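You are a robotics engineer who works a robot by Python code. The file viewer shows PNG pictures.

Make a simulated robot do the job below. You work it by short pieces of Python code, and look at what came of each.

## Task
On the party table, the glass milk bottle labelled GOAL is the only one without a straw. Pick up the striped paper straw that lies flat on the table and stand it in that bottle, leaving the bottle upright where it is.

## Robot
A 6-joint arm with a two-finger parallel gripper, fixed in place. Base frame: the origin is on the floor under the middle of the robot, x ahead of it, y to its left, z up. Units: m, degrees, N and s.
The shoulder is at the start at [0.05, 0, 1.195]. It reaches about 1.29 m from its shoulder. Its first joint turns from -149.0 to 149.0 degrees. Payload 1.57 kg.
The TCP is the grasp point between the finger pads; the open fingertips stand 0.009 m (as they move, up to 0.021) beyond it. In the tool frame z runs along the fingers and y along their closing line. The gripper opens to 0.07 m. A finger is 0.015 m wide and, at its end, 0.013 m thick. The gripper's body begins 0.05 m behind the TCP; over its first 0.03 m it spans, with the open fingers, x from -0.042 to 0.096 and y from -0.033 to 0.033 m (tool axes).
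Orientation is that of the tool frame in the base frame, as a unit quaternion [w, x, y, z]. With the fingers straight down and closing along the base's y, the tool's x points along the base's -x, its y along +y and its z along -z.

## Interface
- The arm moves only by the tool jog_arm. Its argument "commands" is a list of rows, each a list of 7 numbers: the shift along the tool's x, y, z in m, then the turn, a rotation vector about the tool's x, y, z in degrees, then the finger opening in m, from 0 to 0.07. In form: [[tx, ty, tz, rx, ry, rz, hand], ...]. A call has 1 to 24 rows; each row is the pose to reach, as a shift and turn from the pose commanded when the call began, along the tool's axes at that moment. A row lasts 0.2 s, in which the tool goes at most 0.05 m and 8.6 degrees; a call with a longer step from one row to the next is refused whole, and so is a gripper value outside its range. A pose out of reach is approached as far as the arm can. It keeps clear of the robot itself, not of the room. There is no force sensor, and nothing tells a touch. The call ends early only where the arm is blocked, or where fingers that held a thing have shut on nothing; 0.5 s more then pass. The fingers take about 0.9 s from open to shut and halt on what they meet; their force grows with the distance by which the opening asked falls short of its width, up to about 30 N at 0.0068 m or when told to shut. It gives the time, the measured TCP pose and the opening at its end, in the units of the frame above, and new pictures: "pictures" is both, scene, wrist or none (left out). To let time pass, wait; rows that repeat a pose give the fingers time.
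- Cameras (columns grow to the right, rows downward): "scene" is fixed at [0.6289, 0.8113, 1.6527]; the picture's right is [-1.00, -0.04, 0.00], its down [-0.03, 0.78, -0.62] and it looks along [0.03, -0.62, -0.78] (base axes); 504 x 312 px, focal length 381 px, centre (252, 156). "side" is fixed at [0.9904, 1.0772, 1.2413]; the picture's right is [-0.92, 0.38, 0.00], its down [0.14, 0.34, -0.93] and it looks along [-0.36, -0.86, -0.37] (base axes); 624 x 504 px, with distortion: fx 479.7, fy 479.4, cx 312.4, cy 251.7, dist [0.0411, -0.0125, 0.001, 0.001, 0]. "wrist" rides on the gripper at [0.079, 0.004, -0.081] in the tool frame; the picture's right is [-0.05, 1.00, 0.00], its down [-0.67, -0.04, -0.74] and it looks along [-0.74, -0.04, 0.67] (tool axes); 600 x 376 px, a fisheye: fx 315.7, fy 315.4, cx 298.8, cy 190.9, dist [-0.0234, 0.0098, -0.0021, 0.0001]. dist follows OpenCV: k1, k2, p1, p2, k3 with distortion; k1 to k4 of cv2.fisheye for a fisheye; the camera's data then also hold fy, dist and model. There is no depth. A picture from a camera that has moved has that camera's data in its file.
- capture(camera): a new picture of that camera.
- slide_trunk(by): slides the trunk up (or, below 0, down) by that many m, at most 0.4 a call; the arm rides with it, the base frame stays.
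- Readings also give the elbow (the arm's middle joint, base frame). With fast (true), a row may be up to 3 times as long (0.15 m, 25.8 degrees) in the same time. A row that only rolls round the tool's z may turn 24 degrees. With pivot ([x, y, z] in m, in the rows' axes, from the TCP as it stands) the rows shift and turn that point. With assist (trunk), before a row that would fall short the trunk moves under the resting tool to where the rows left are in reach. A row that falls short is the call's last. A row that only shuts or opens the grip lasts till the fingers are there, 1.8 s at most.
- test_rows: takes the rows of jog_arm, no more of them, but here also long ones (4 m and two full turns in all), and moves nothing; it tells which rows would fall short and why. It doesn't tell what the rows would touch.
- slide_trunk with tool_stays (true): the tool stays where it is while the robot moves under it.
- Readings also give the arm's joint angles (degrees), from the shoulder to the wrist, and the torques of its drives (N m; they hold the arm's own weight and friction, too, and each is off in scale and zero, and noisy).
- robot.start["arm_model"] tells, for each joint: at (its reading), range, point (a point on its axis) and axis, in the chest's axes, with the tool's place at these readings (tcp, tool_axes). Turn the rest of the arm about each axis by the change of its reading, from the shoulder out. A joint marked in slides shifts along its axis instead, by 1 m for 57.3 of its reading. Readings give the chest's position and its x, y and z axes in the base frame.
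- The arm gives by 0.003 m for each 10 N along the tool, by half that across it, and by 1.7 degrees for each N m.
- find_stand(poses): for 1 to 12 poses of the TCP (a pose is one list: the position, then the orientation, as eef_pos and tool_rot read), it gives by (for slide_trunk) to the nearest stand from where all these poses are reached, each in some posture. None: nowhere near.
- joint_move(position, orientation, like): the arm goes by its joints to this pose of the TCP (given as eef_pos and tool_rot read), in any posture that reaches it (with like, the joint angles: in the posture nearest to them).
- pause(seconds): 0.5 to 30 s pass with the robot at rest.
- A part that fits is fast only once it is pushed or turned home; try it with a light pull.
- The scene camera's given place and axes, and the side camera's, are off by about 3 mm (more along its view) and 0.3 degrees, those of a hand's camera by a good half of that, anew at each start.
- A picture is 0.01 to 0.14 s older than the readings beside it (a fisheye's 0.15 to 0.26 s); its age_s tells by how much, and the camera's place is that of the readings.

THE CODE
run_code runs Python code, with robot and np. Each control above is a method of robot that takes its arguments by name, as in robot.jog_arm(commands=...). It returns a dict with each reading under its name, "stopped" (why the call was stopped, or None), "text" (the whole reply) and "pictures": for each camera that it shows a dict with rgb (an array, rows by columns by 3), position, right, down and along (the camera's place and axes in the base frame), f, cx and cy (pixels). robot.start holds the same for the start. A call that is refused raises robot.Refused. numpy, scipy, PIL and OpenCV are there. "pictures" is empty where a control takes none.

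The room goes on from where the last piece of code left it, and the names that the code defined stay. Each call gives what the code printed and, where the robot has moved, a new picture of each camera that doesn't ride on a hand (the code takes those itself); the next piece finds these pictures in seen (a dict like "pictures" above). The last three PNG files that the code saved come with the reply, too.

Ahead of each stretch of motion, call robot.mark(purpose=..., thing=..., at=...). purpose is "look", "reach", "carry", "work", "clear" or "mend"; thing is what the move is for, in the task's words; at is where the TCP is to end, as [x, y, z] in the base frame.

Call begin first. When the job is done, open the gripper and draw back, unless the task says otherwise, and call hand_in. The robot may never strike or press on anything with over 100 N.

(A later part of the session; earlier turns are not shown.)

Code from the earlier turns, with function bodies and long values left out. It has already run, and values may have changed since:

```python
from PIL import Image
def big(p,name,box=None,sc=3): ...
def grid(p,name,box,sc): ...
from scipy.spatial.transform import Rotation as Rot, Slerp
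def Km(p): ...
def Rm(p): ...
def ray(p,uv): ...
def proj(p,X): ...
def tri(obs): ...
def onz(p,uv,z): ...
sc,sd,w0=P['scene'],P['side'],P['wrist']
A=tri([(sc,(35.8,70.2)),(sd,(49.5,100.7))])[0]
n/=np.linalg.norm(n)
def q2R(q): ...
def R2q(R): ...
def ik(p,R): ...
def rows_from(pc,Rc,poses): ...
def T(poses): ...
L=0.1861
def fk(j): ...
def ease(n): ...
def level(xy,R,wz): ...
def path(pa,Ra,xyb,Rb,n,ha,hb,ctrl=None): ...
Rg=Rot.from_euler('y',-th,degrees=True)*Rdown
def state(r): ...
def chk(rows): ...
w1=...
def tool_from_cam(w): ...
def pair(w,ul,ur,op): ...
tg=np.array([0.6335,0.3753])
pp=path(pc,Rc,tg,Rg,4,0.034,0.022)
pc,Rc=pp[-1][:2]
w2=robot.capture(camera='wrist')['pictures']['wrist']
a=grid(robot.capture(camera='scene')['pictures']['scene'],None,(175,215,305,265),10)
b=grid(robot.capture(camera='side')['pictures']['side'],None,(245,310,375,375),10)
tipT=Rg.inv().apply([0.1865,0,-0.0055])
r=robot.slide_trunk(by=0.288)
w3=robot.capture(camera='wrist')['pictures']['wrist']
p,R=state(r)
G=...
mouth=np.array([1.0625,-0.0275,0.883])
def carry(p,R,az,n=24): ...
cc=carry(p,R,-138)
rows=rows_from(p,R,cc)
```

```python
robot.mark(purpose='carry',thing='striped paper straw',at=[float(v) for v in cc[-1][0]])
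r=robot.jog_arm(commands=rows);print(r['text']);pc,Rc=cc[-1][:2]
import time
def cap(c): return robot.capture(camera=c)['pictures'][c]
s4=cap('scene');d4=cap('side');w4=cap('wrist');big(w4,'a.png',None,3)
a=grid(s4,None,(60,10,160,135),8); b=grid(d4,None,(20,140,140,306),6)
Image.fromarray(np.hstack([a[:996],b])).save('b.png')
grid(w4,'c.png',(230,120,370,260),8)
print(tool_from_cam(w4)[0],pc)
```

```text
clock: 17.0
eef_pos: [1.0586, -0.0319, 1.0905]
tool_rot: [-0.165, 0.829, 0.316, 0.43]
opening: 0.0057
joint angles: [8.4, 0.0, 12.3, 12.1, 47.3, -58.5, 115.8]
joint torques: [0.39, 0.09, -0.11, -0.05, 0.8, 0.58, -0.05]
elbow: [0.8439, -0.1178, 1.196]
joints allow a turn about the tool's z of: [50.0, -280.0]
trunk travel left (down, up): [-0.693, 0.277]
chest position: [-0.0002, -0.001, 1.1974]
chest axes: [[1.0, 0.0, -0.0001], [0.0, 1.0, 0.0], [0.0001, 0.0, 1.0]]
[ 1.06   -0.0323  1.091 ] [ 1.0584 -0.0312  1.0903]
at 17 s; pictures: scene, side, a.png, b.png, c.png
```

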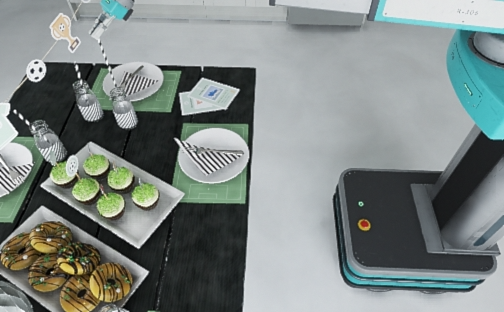

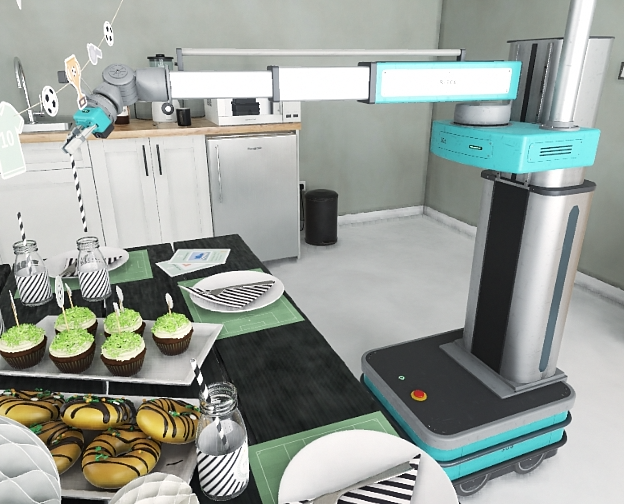

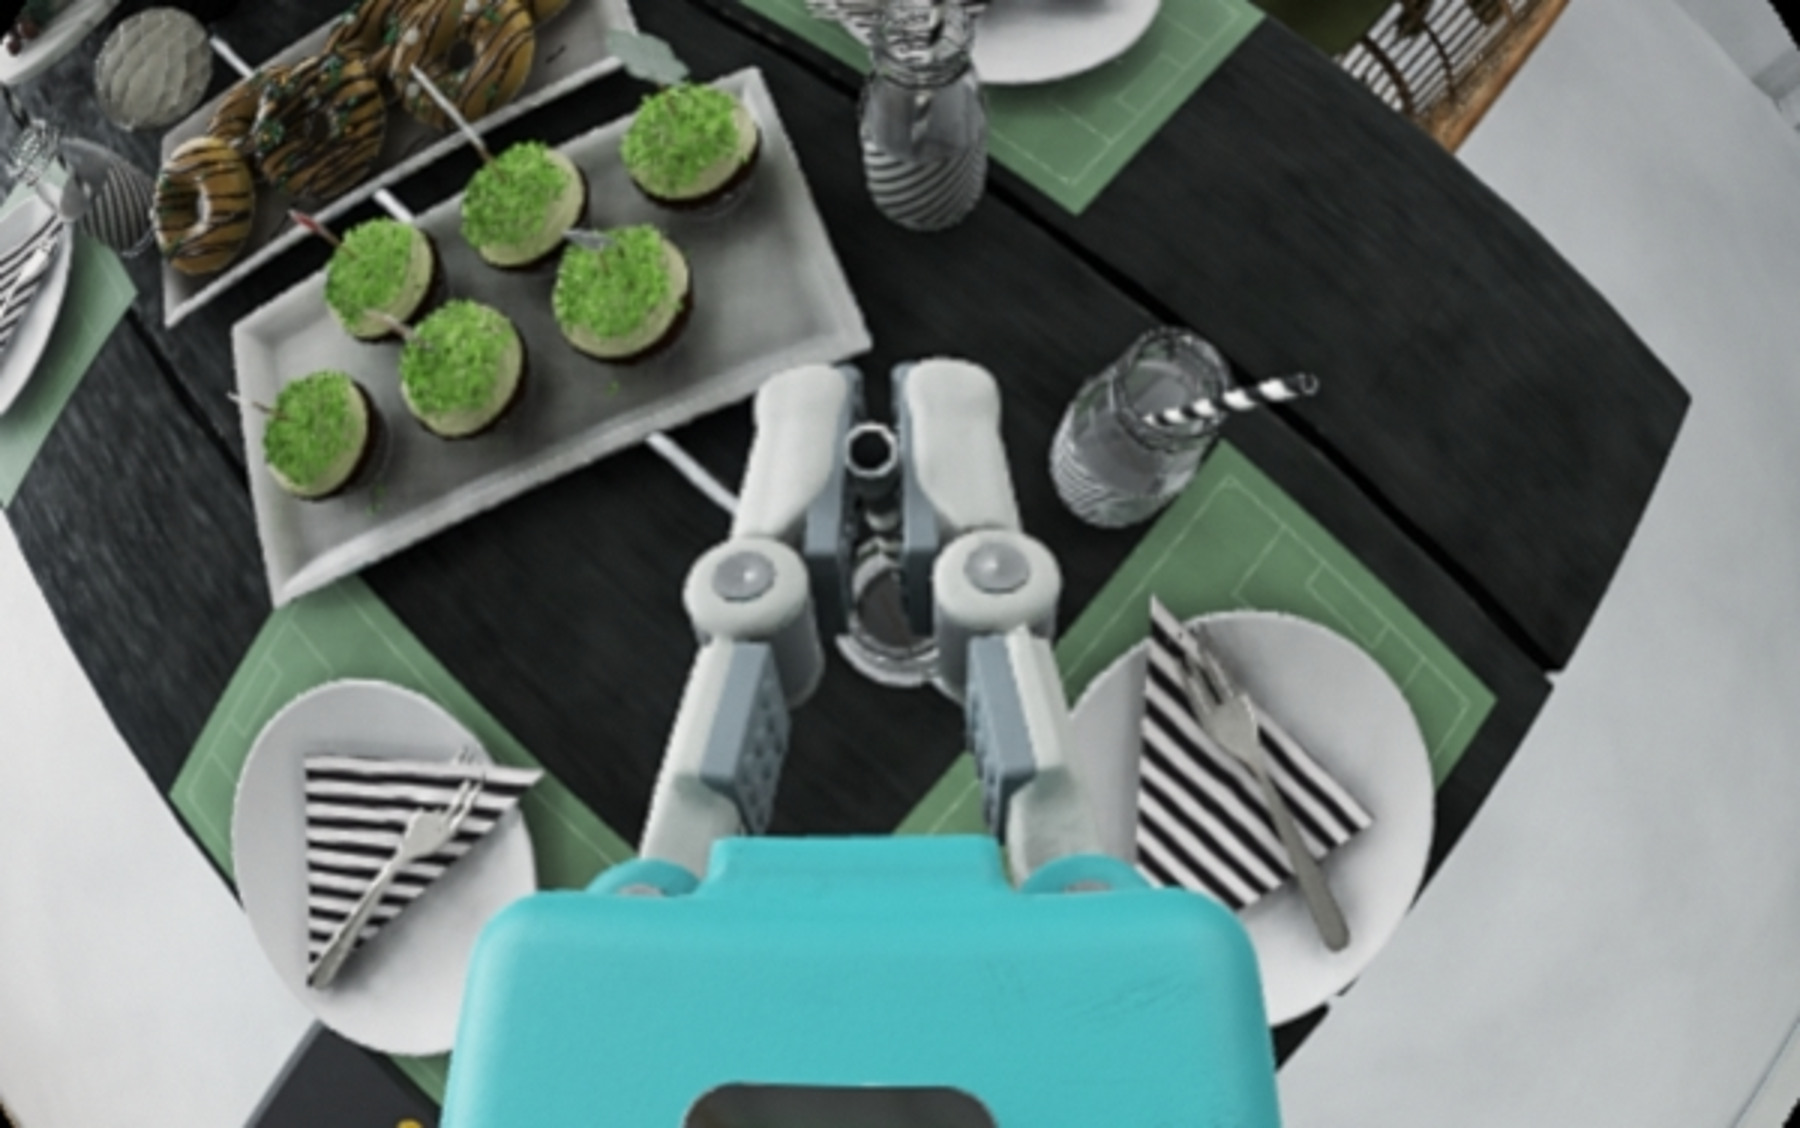

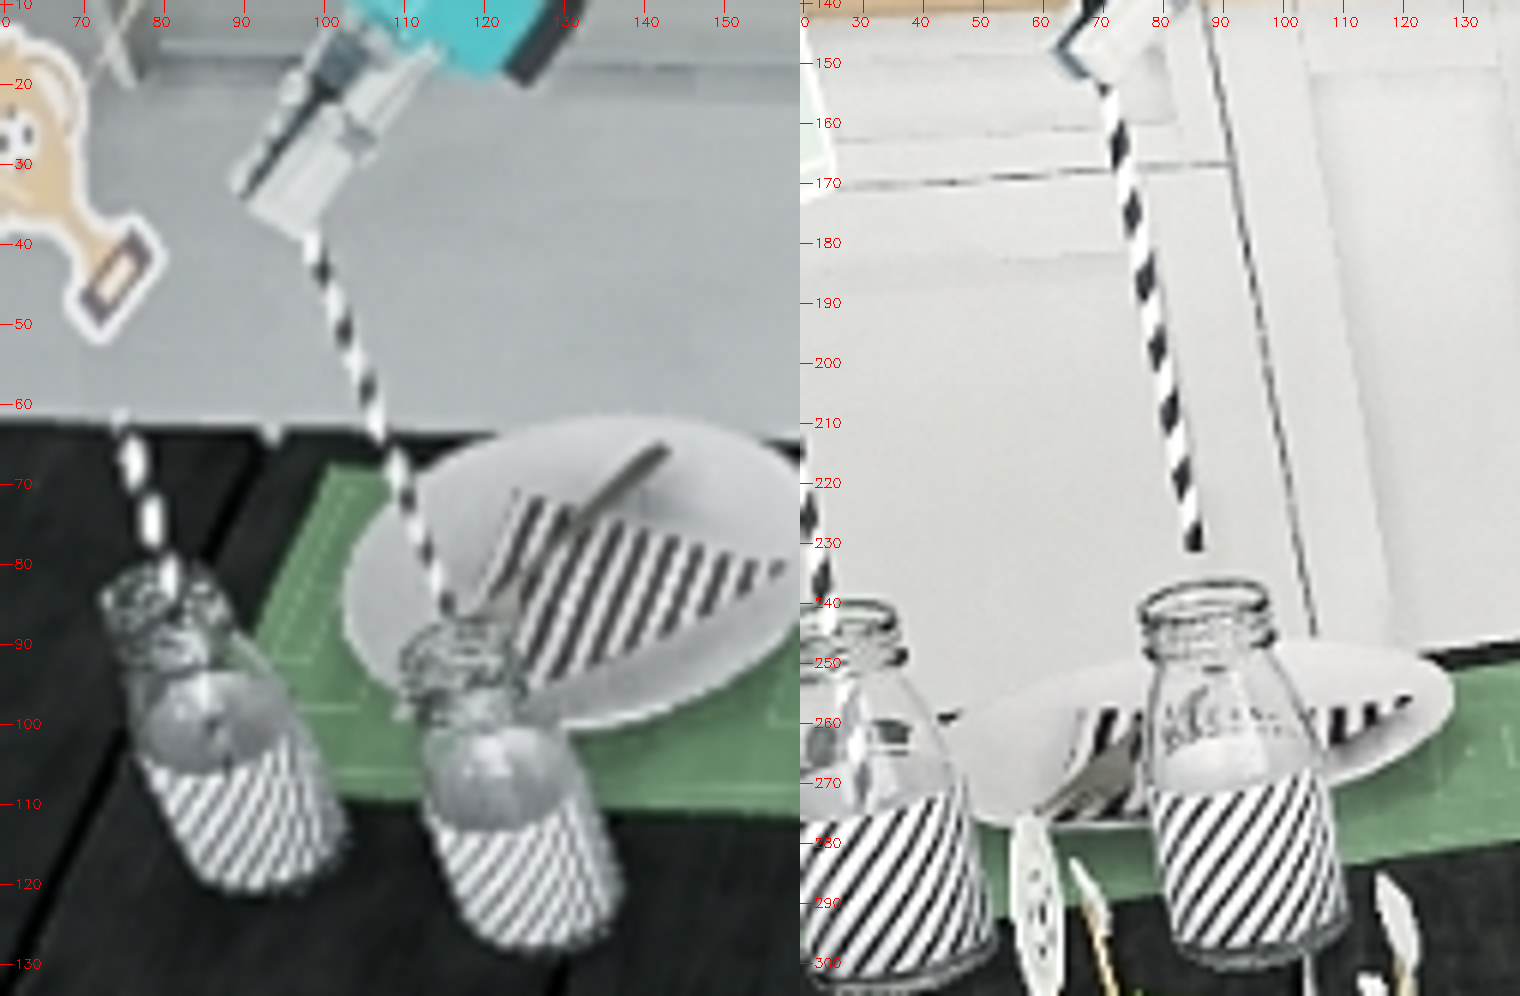

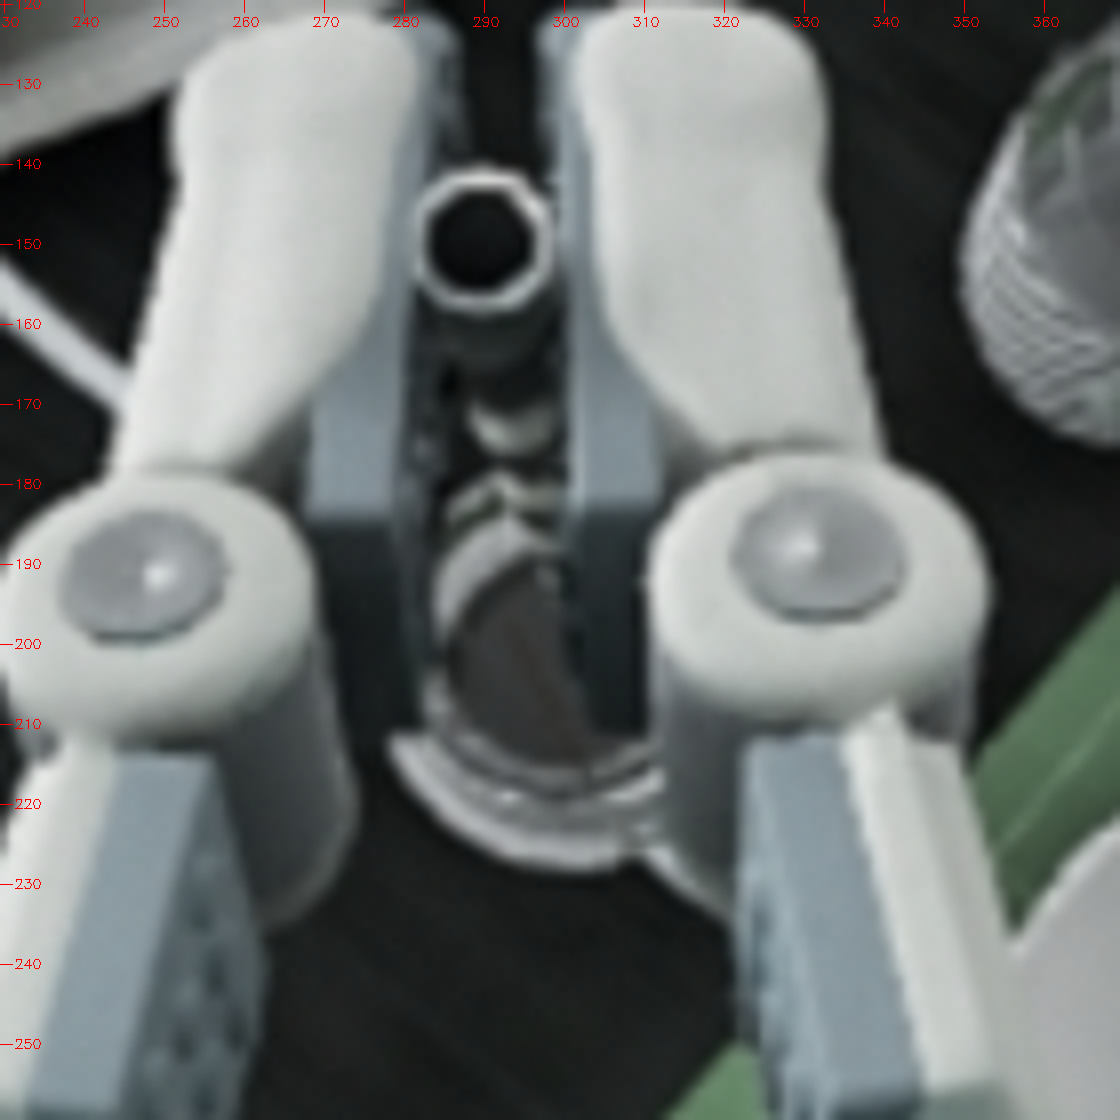

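```python
print('tip',tri([(s4,(115.5,86.3)),(d4,(85.4,231.2))]))
robot.mark(purpose='carry',thing='striped paper straw',at=[1.059,-0.032,0.946])
r=robot.slide_trunk(by=-0.144);print(r['text'])
s5=cap('scene');d5=cap('side');w5=cap('wrist');big(w5,'a.png',None,2)
a=grid(s5,None,(60,10,160,135),8); b=grid(d5,None,(20,140,140,306),6)
Image.fromarray(np.hstack([a[:996],b])).save('b.png')
```

```text
tip (array([ 1.0643, -0.0241,  0.9019]), [array([0.3, 0.2]), array([-0.5, -0.2])])
clock: 19.2
eef_pos: [1.0596, -0.0319, 0.946]
tool_rot: [-0.163, 0.83, 0.316, 0.43]
opening: 0.0057
joint angles: [8.4, 0.0, 12.3, 12.1, 47.4, -58.4, 115.7]
joint torques: [-0.11, 0.08, 0.06, -0.21, 0.73, 0.41, 0.03]
elbow: [0.8445, -0.1164, 1.0538]
trunk travel left (down, up): [-0.549, 0.421]
chest position: [0.0004, 0.0002, 1.0539]
chest axes: [[1.0, 0.0, -0.0002], [0.0, 1.0, 0.0], [0.0002, 0.0, 1.0]]
at 19 s; pictures: scene, side, a.png, b.png
```

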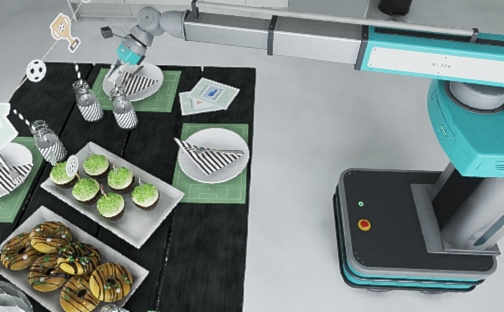

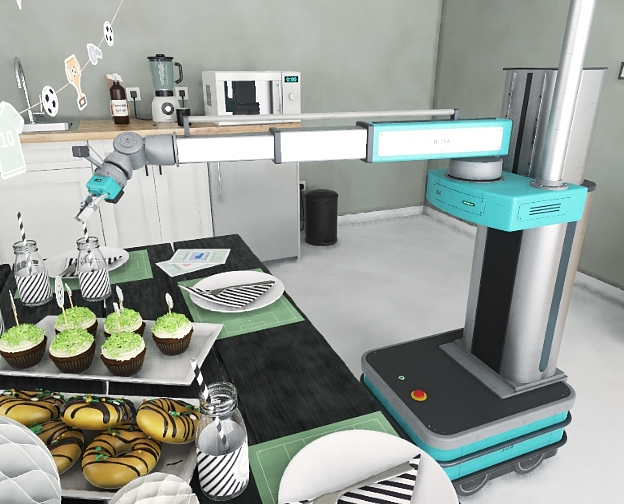

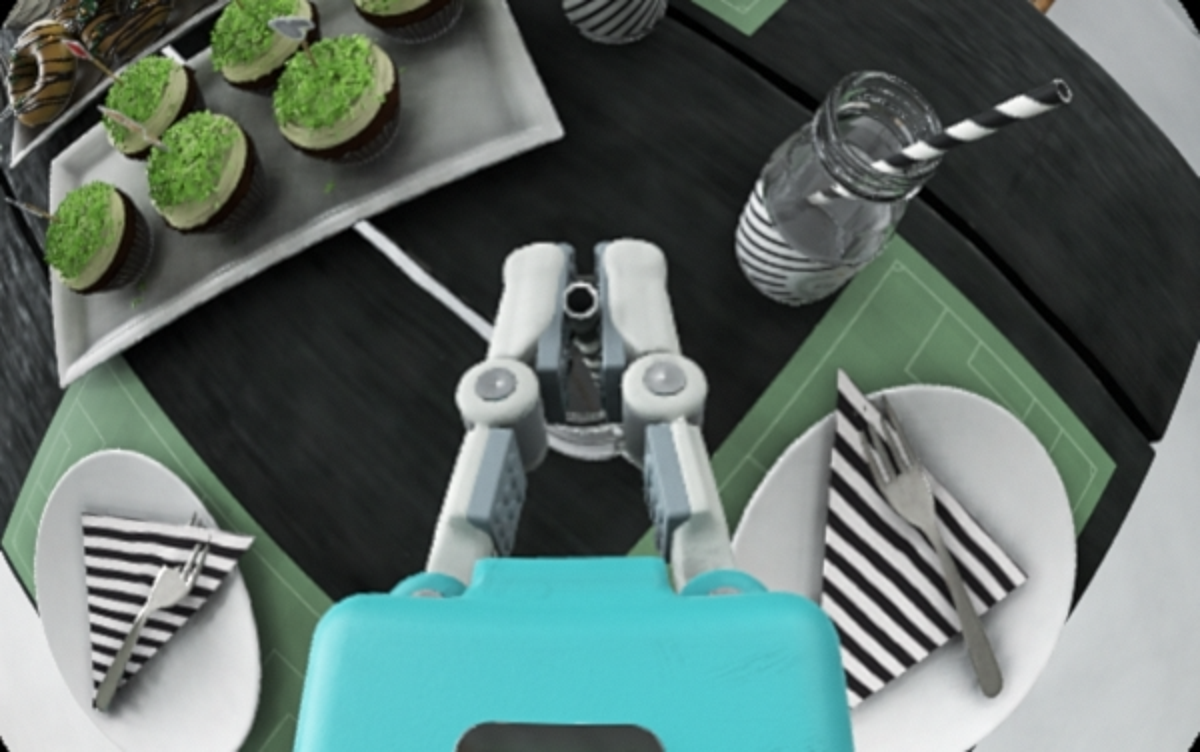

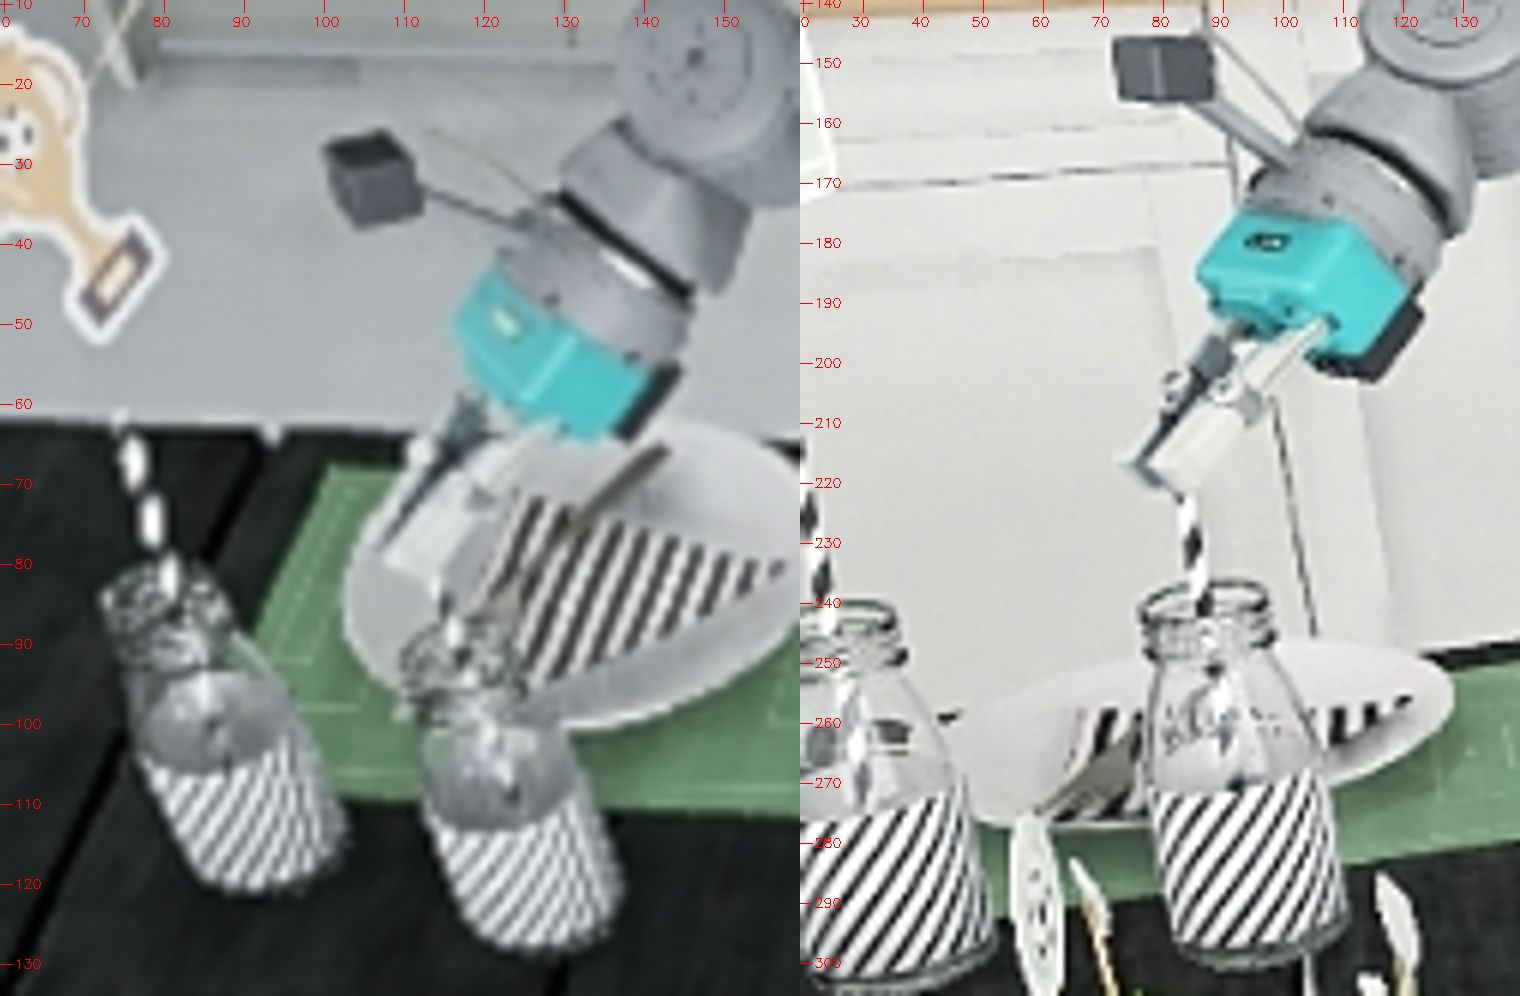

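```python
p,R=state(r); z=R.as_matrix()[:,2]; h=z[:2]/np.linalg.norm(z[:2])
end=p[:2]-0.16*h
robot.mark(purpose='clear',thing='striped paper straw',at=[float(end[0]),float(end[1]),float(p[2])])
pp=[(p,R,0.07)]+path(p,R,end,R,7,0.07,0.07)
rows=rows_from(p,R,pp);t=robot.test_rows(commands=rows)['text'];print(chk(rows),t)
if t.startswith('every'):
    r=robot.jog_arm(commands=rows);print(r['text'])
s6=cap('scene');d6=cap('side');w6=cap('wrist');big(w6,'a.png',None,3)
a=grid(sd,None,(10,195,130,305),7); b=grid(d6,None,(10,195,130,305),7)
Image.fromarray(np.hstack([a,b])).save('b.png')
```

```text
(np.float64(0.0284548104956268), np.float64(0.0)) every row is in reach
clock: 22.4
eef_pos: [0.9417, -0.1387, 0.9479]
tool_rot: [-0.164, 0.829, 0.316, 0.431]
opening: 0.07
joint angles: [17.2, 0.0, 9.7, 9.5, 50.6, -65.0, 109.1]
joint torques: [0.5, 0.03, 0.35, 0.4, 0.88, 0.32, 0.01]
elbow: [0.7308, -0.2141, 1.0533]
joints allow a turn about the tool's z of: [0.0, 0.0]
trunk travel left (down, up): [-0.549, 0.421]
chest position: [0.0003, 0.0002, 1.0539]
chest axes: [[1.0, 0.0, -0.0001], [0.0, 1.0, 0.0], [0.0001, 0.0, 1.0]]
at 22 s; pictures: scene, side, a.png, b.png
```

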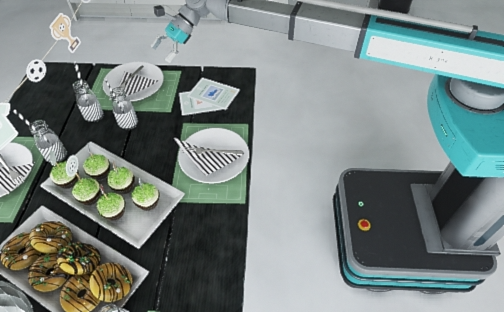

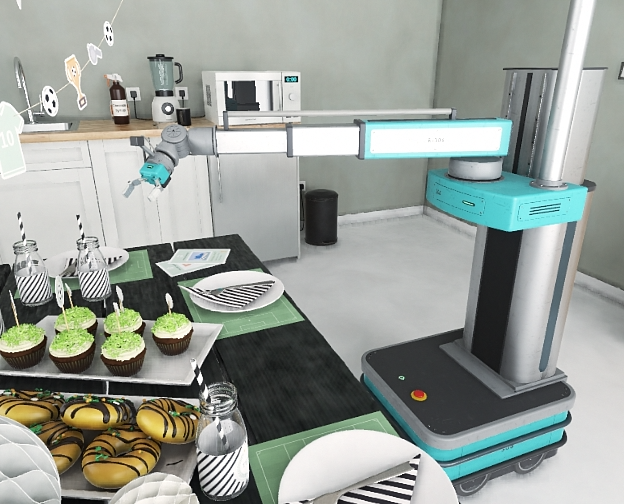

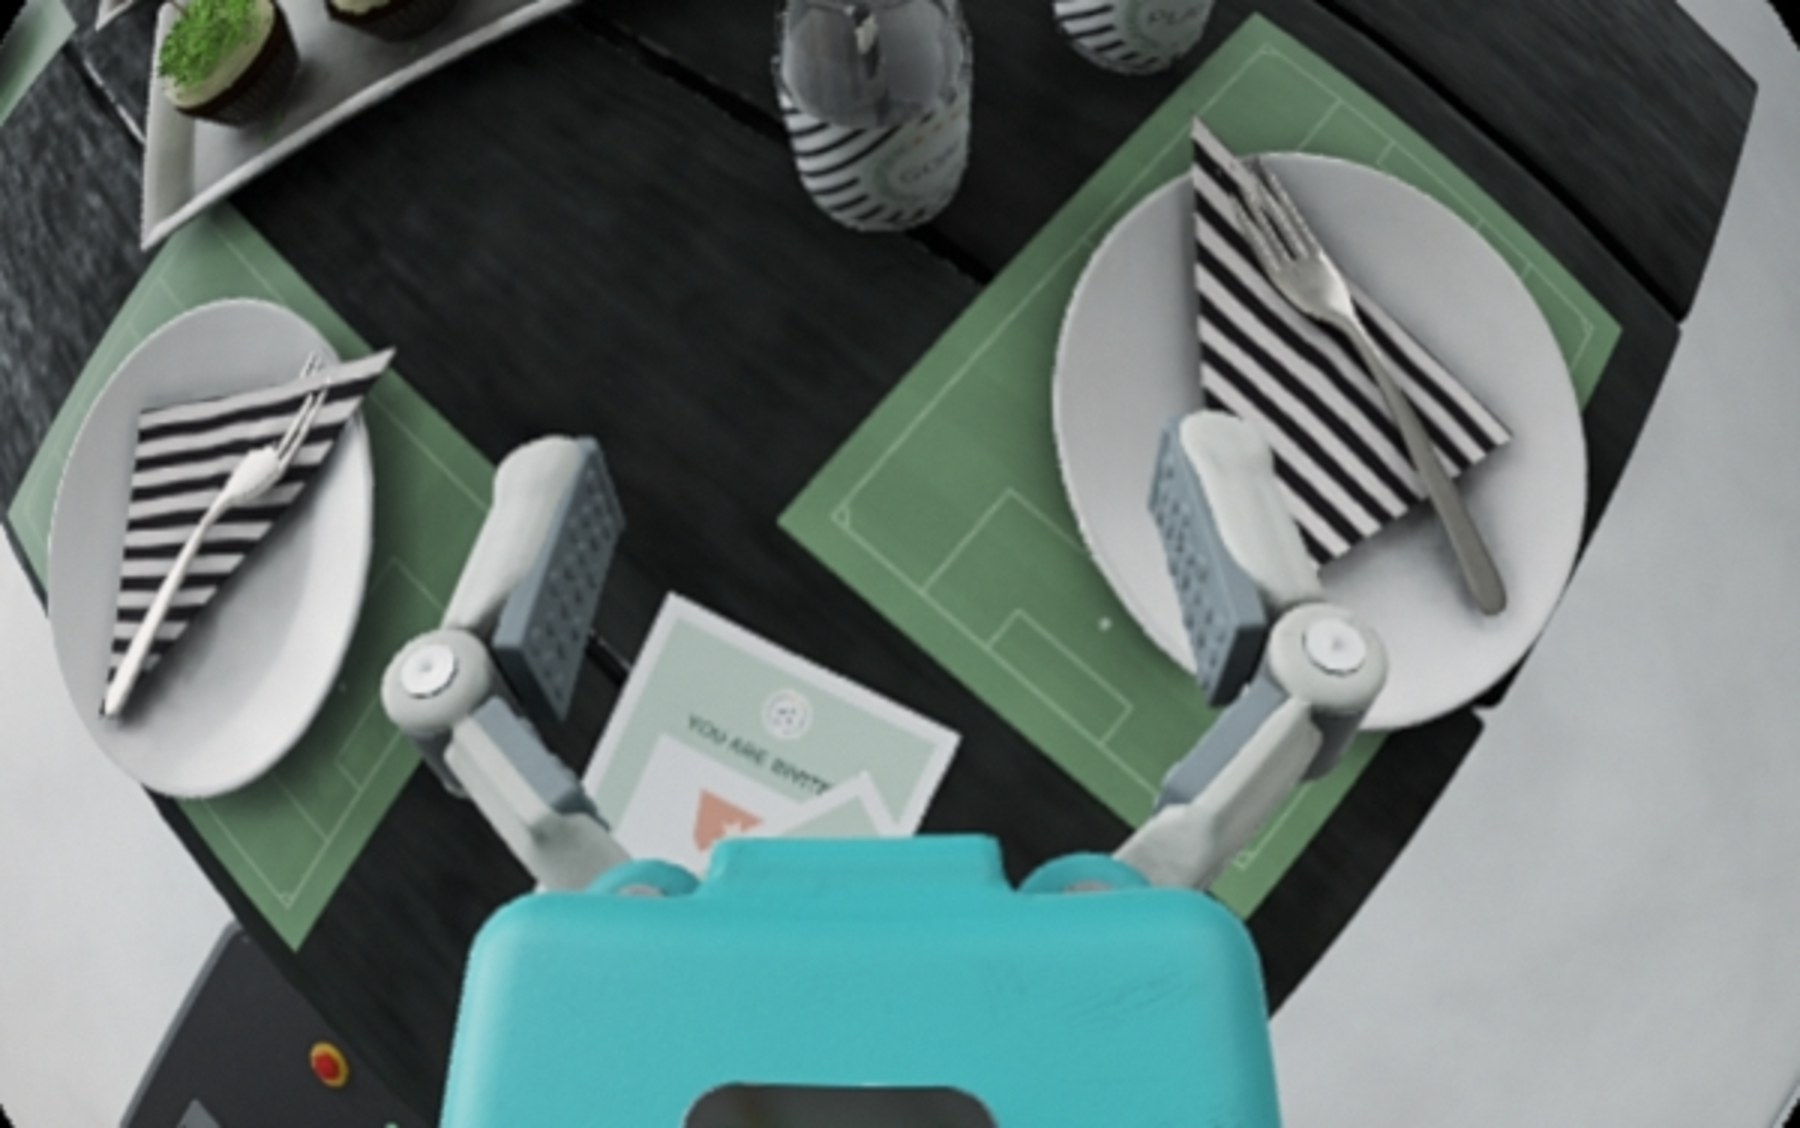

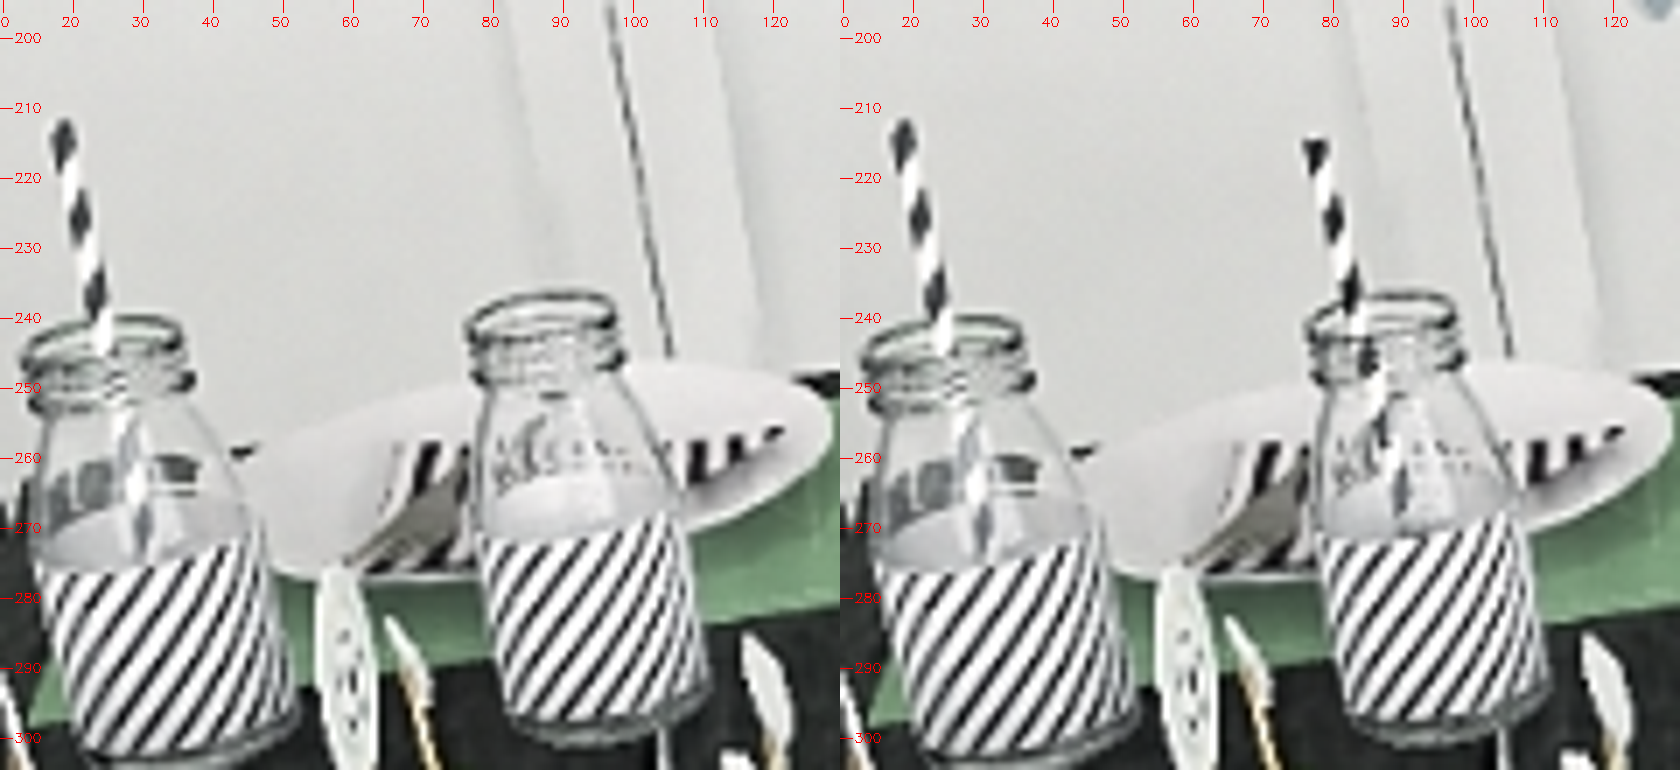

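```python
c=w6['rgb'][0:90,250:410].astype(float);c=np.clip(c*1.9,0,255).astype(np.uint8)
Image.fromarray(c).resize((1440,810),Image.BICUBIC).save('a.png')
def df(a,b): return np.clip(np.abs(a['rgb'].astype(int)-b['rgb'])*3,0,255).astype(np.uint8)
Image.fromarray(df(sd,cap('side'))).save('b.png');Image.fromarray(df(sc,cap('scene'))).save('c.png')
```

```text
at 22 s; pictures: a.png, b.png, c.png
```

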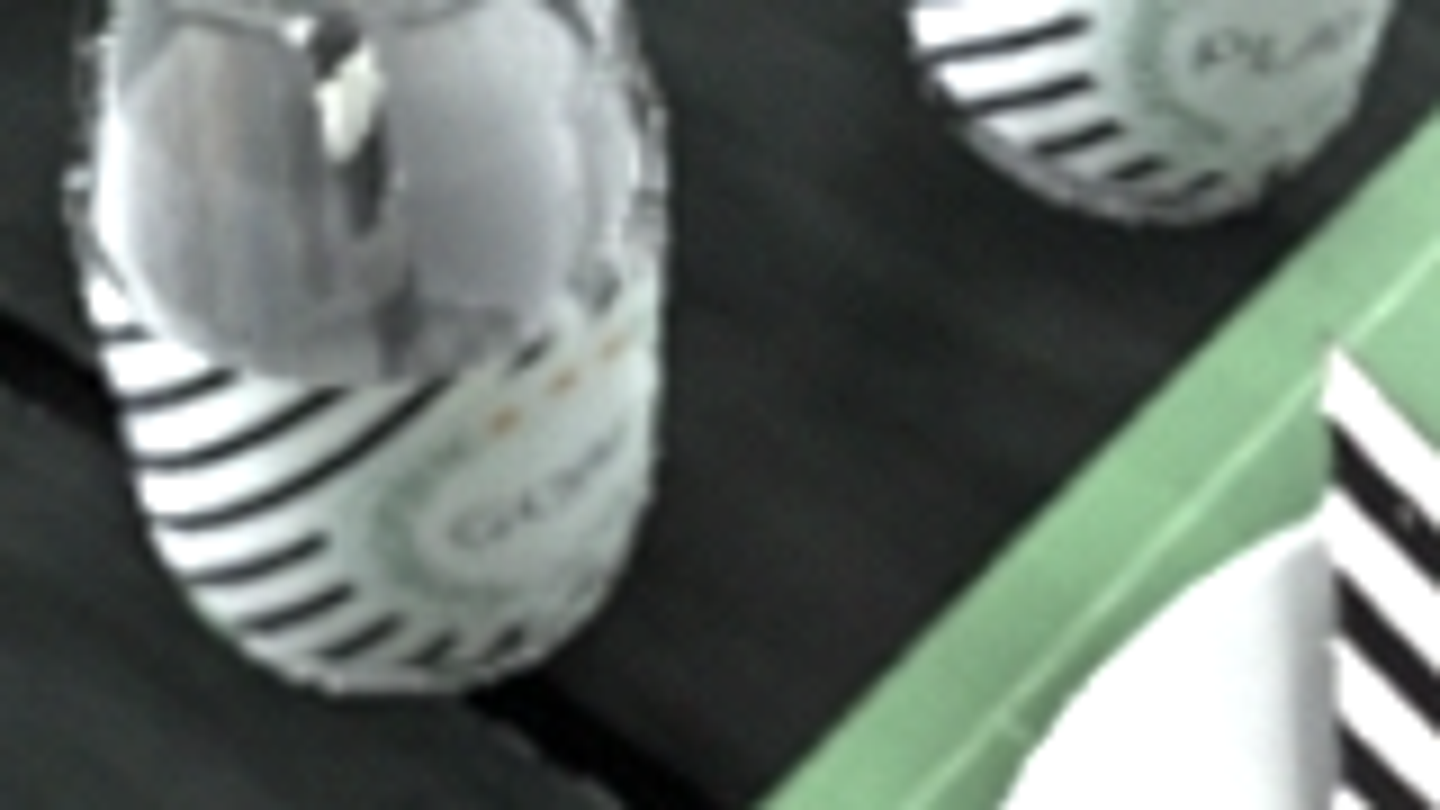

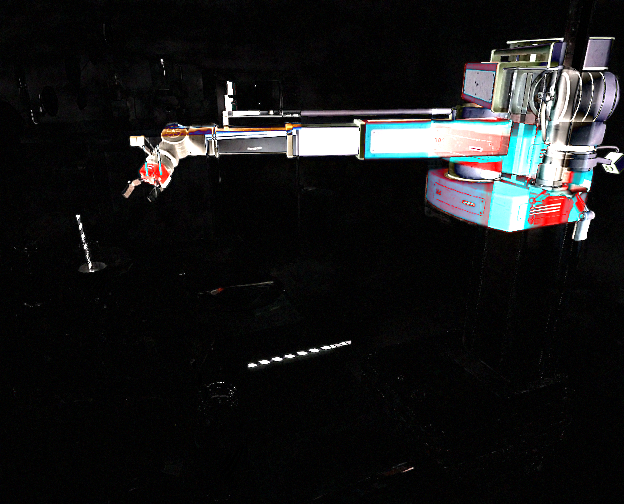

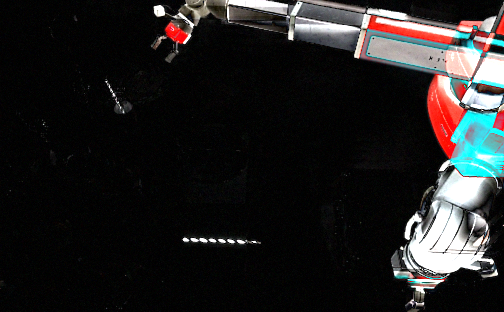

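Request:
hand_in()

```text
Handed in.
```

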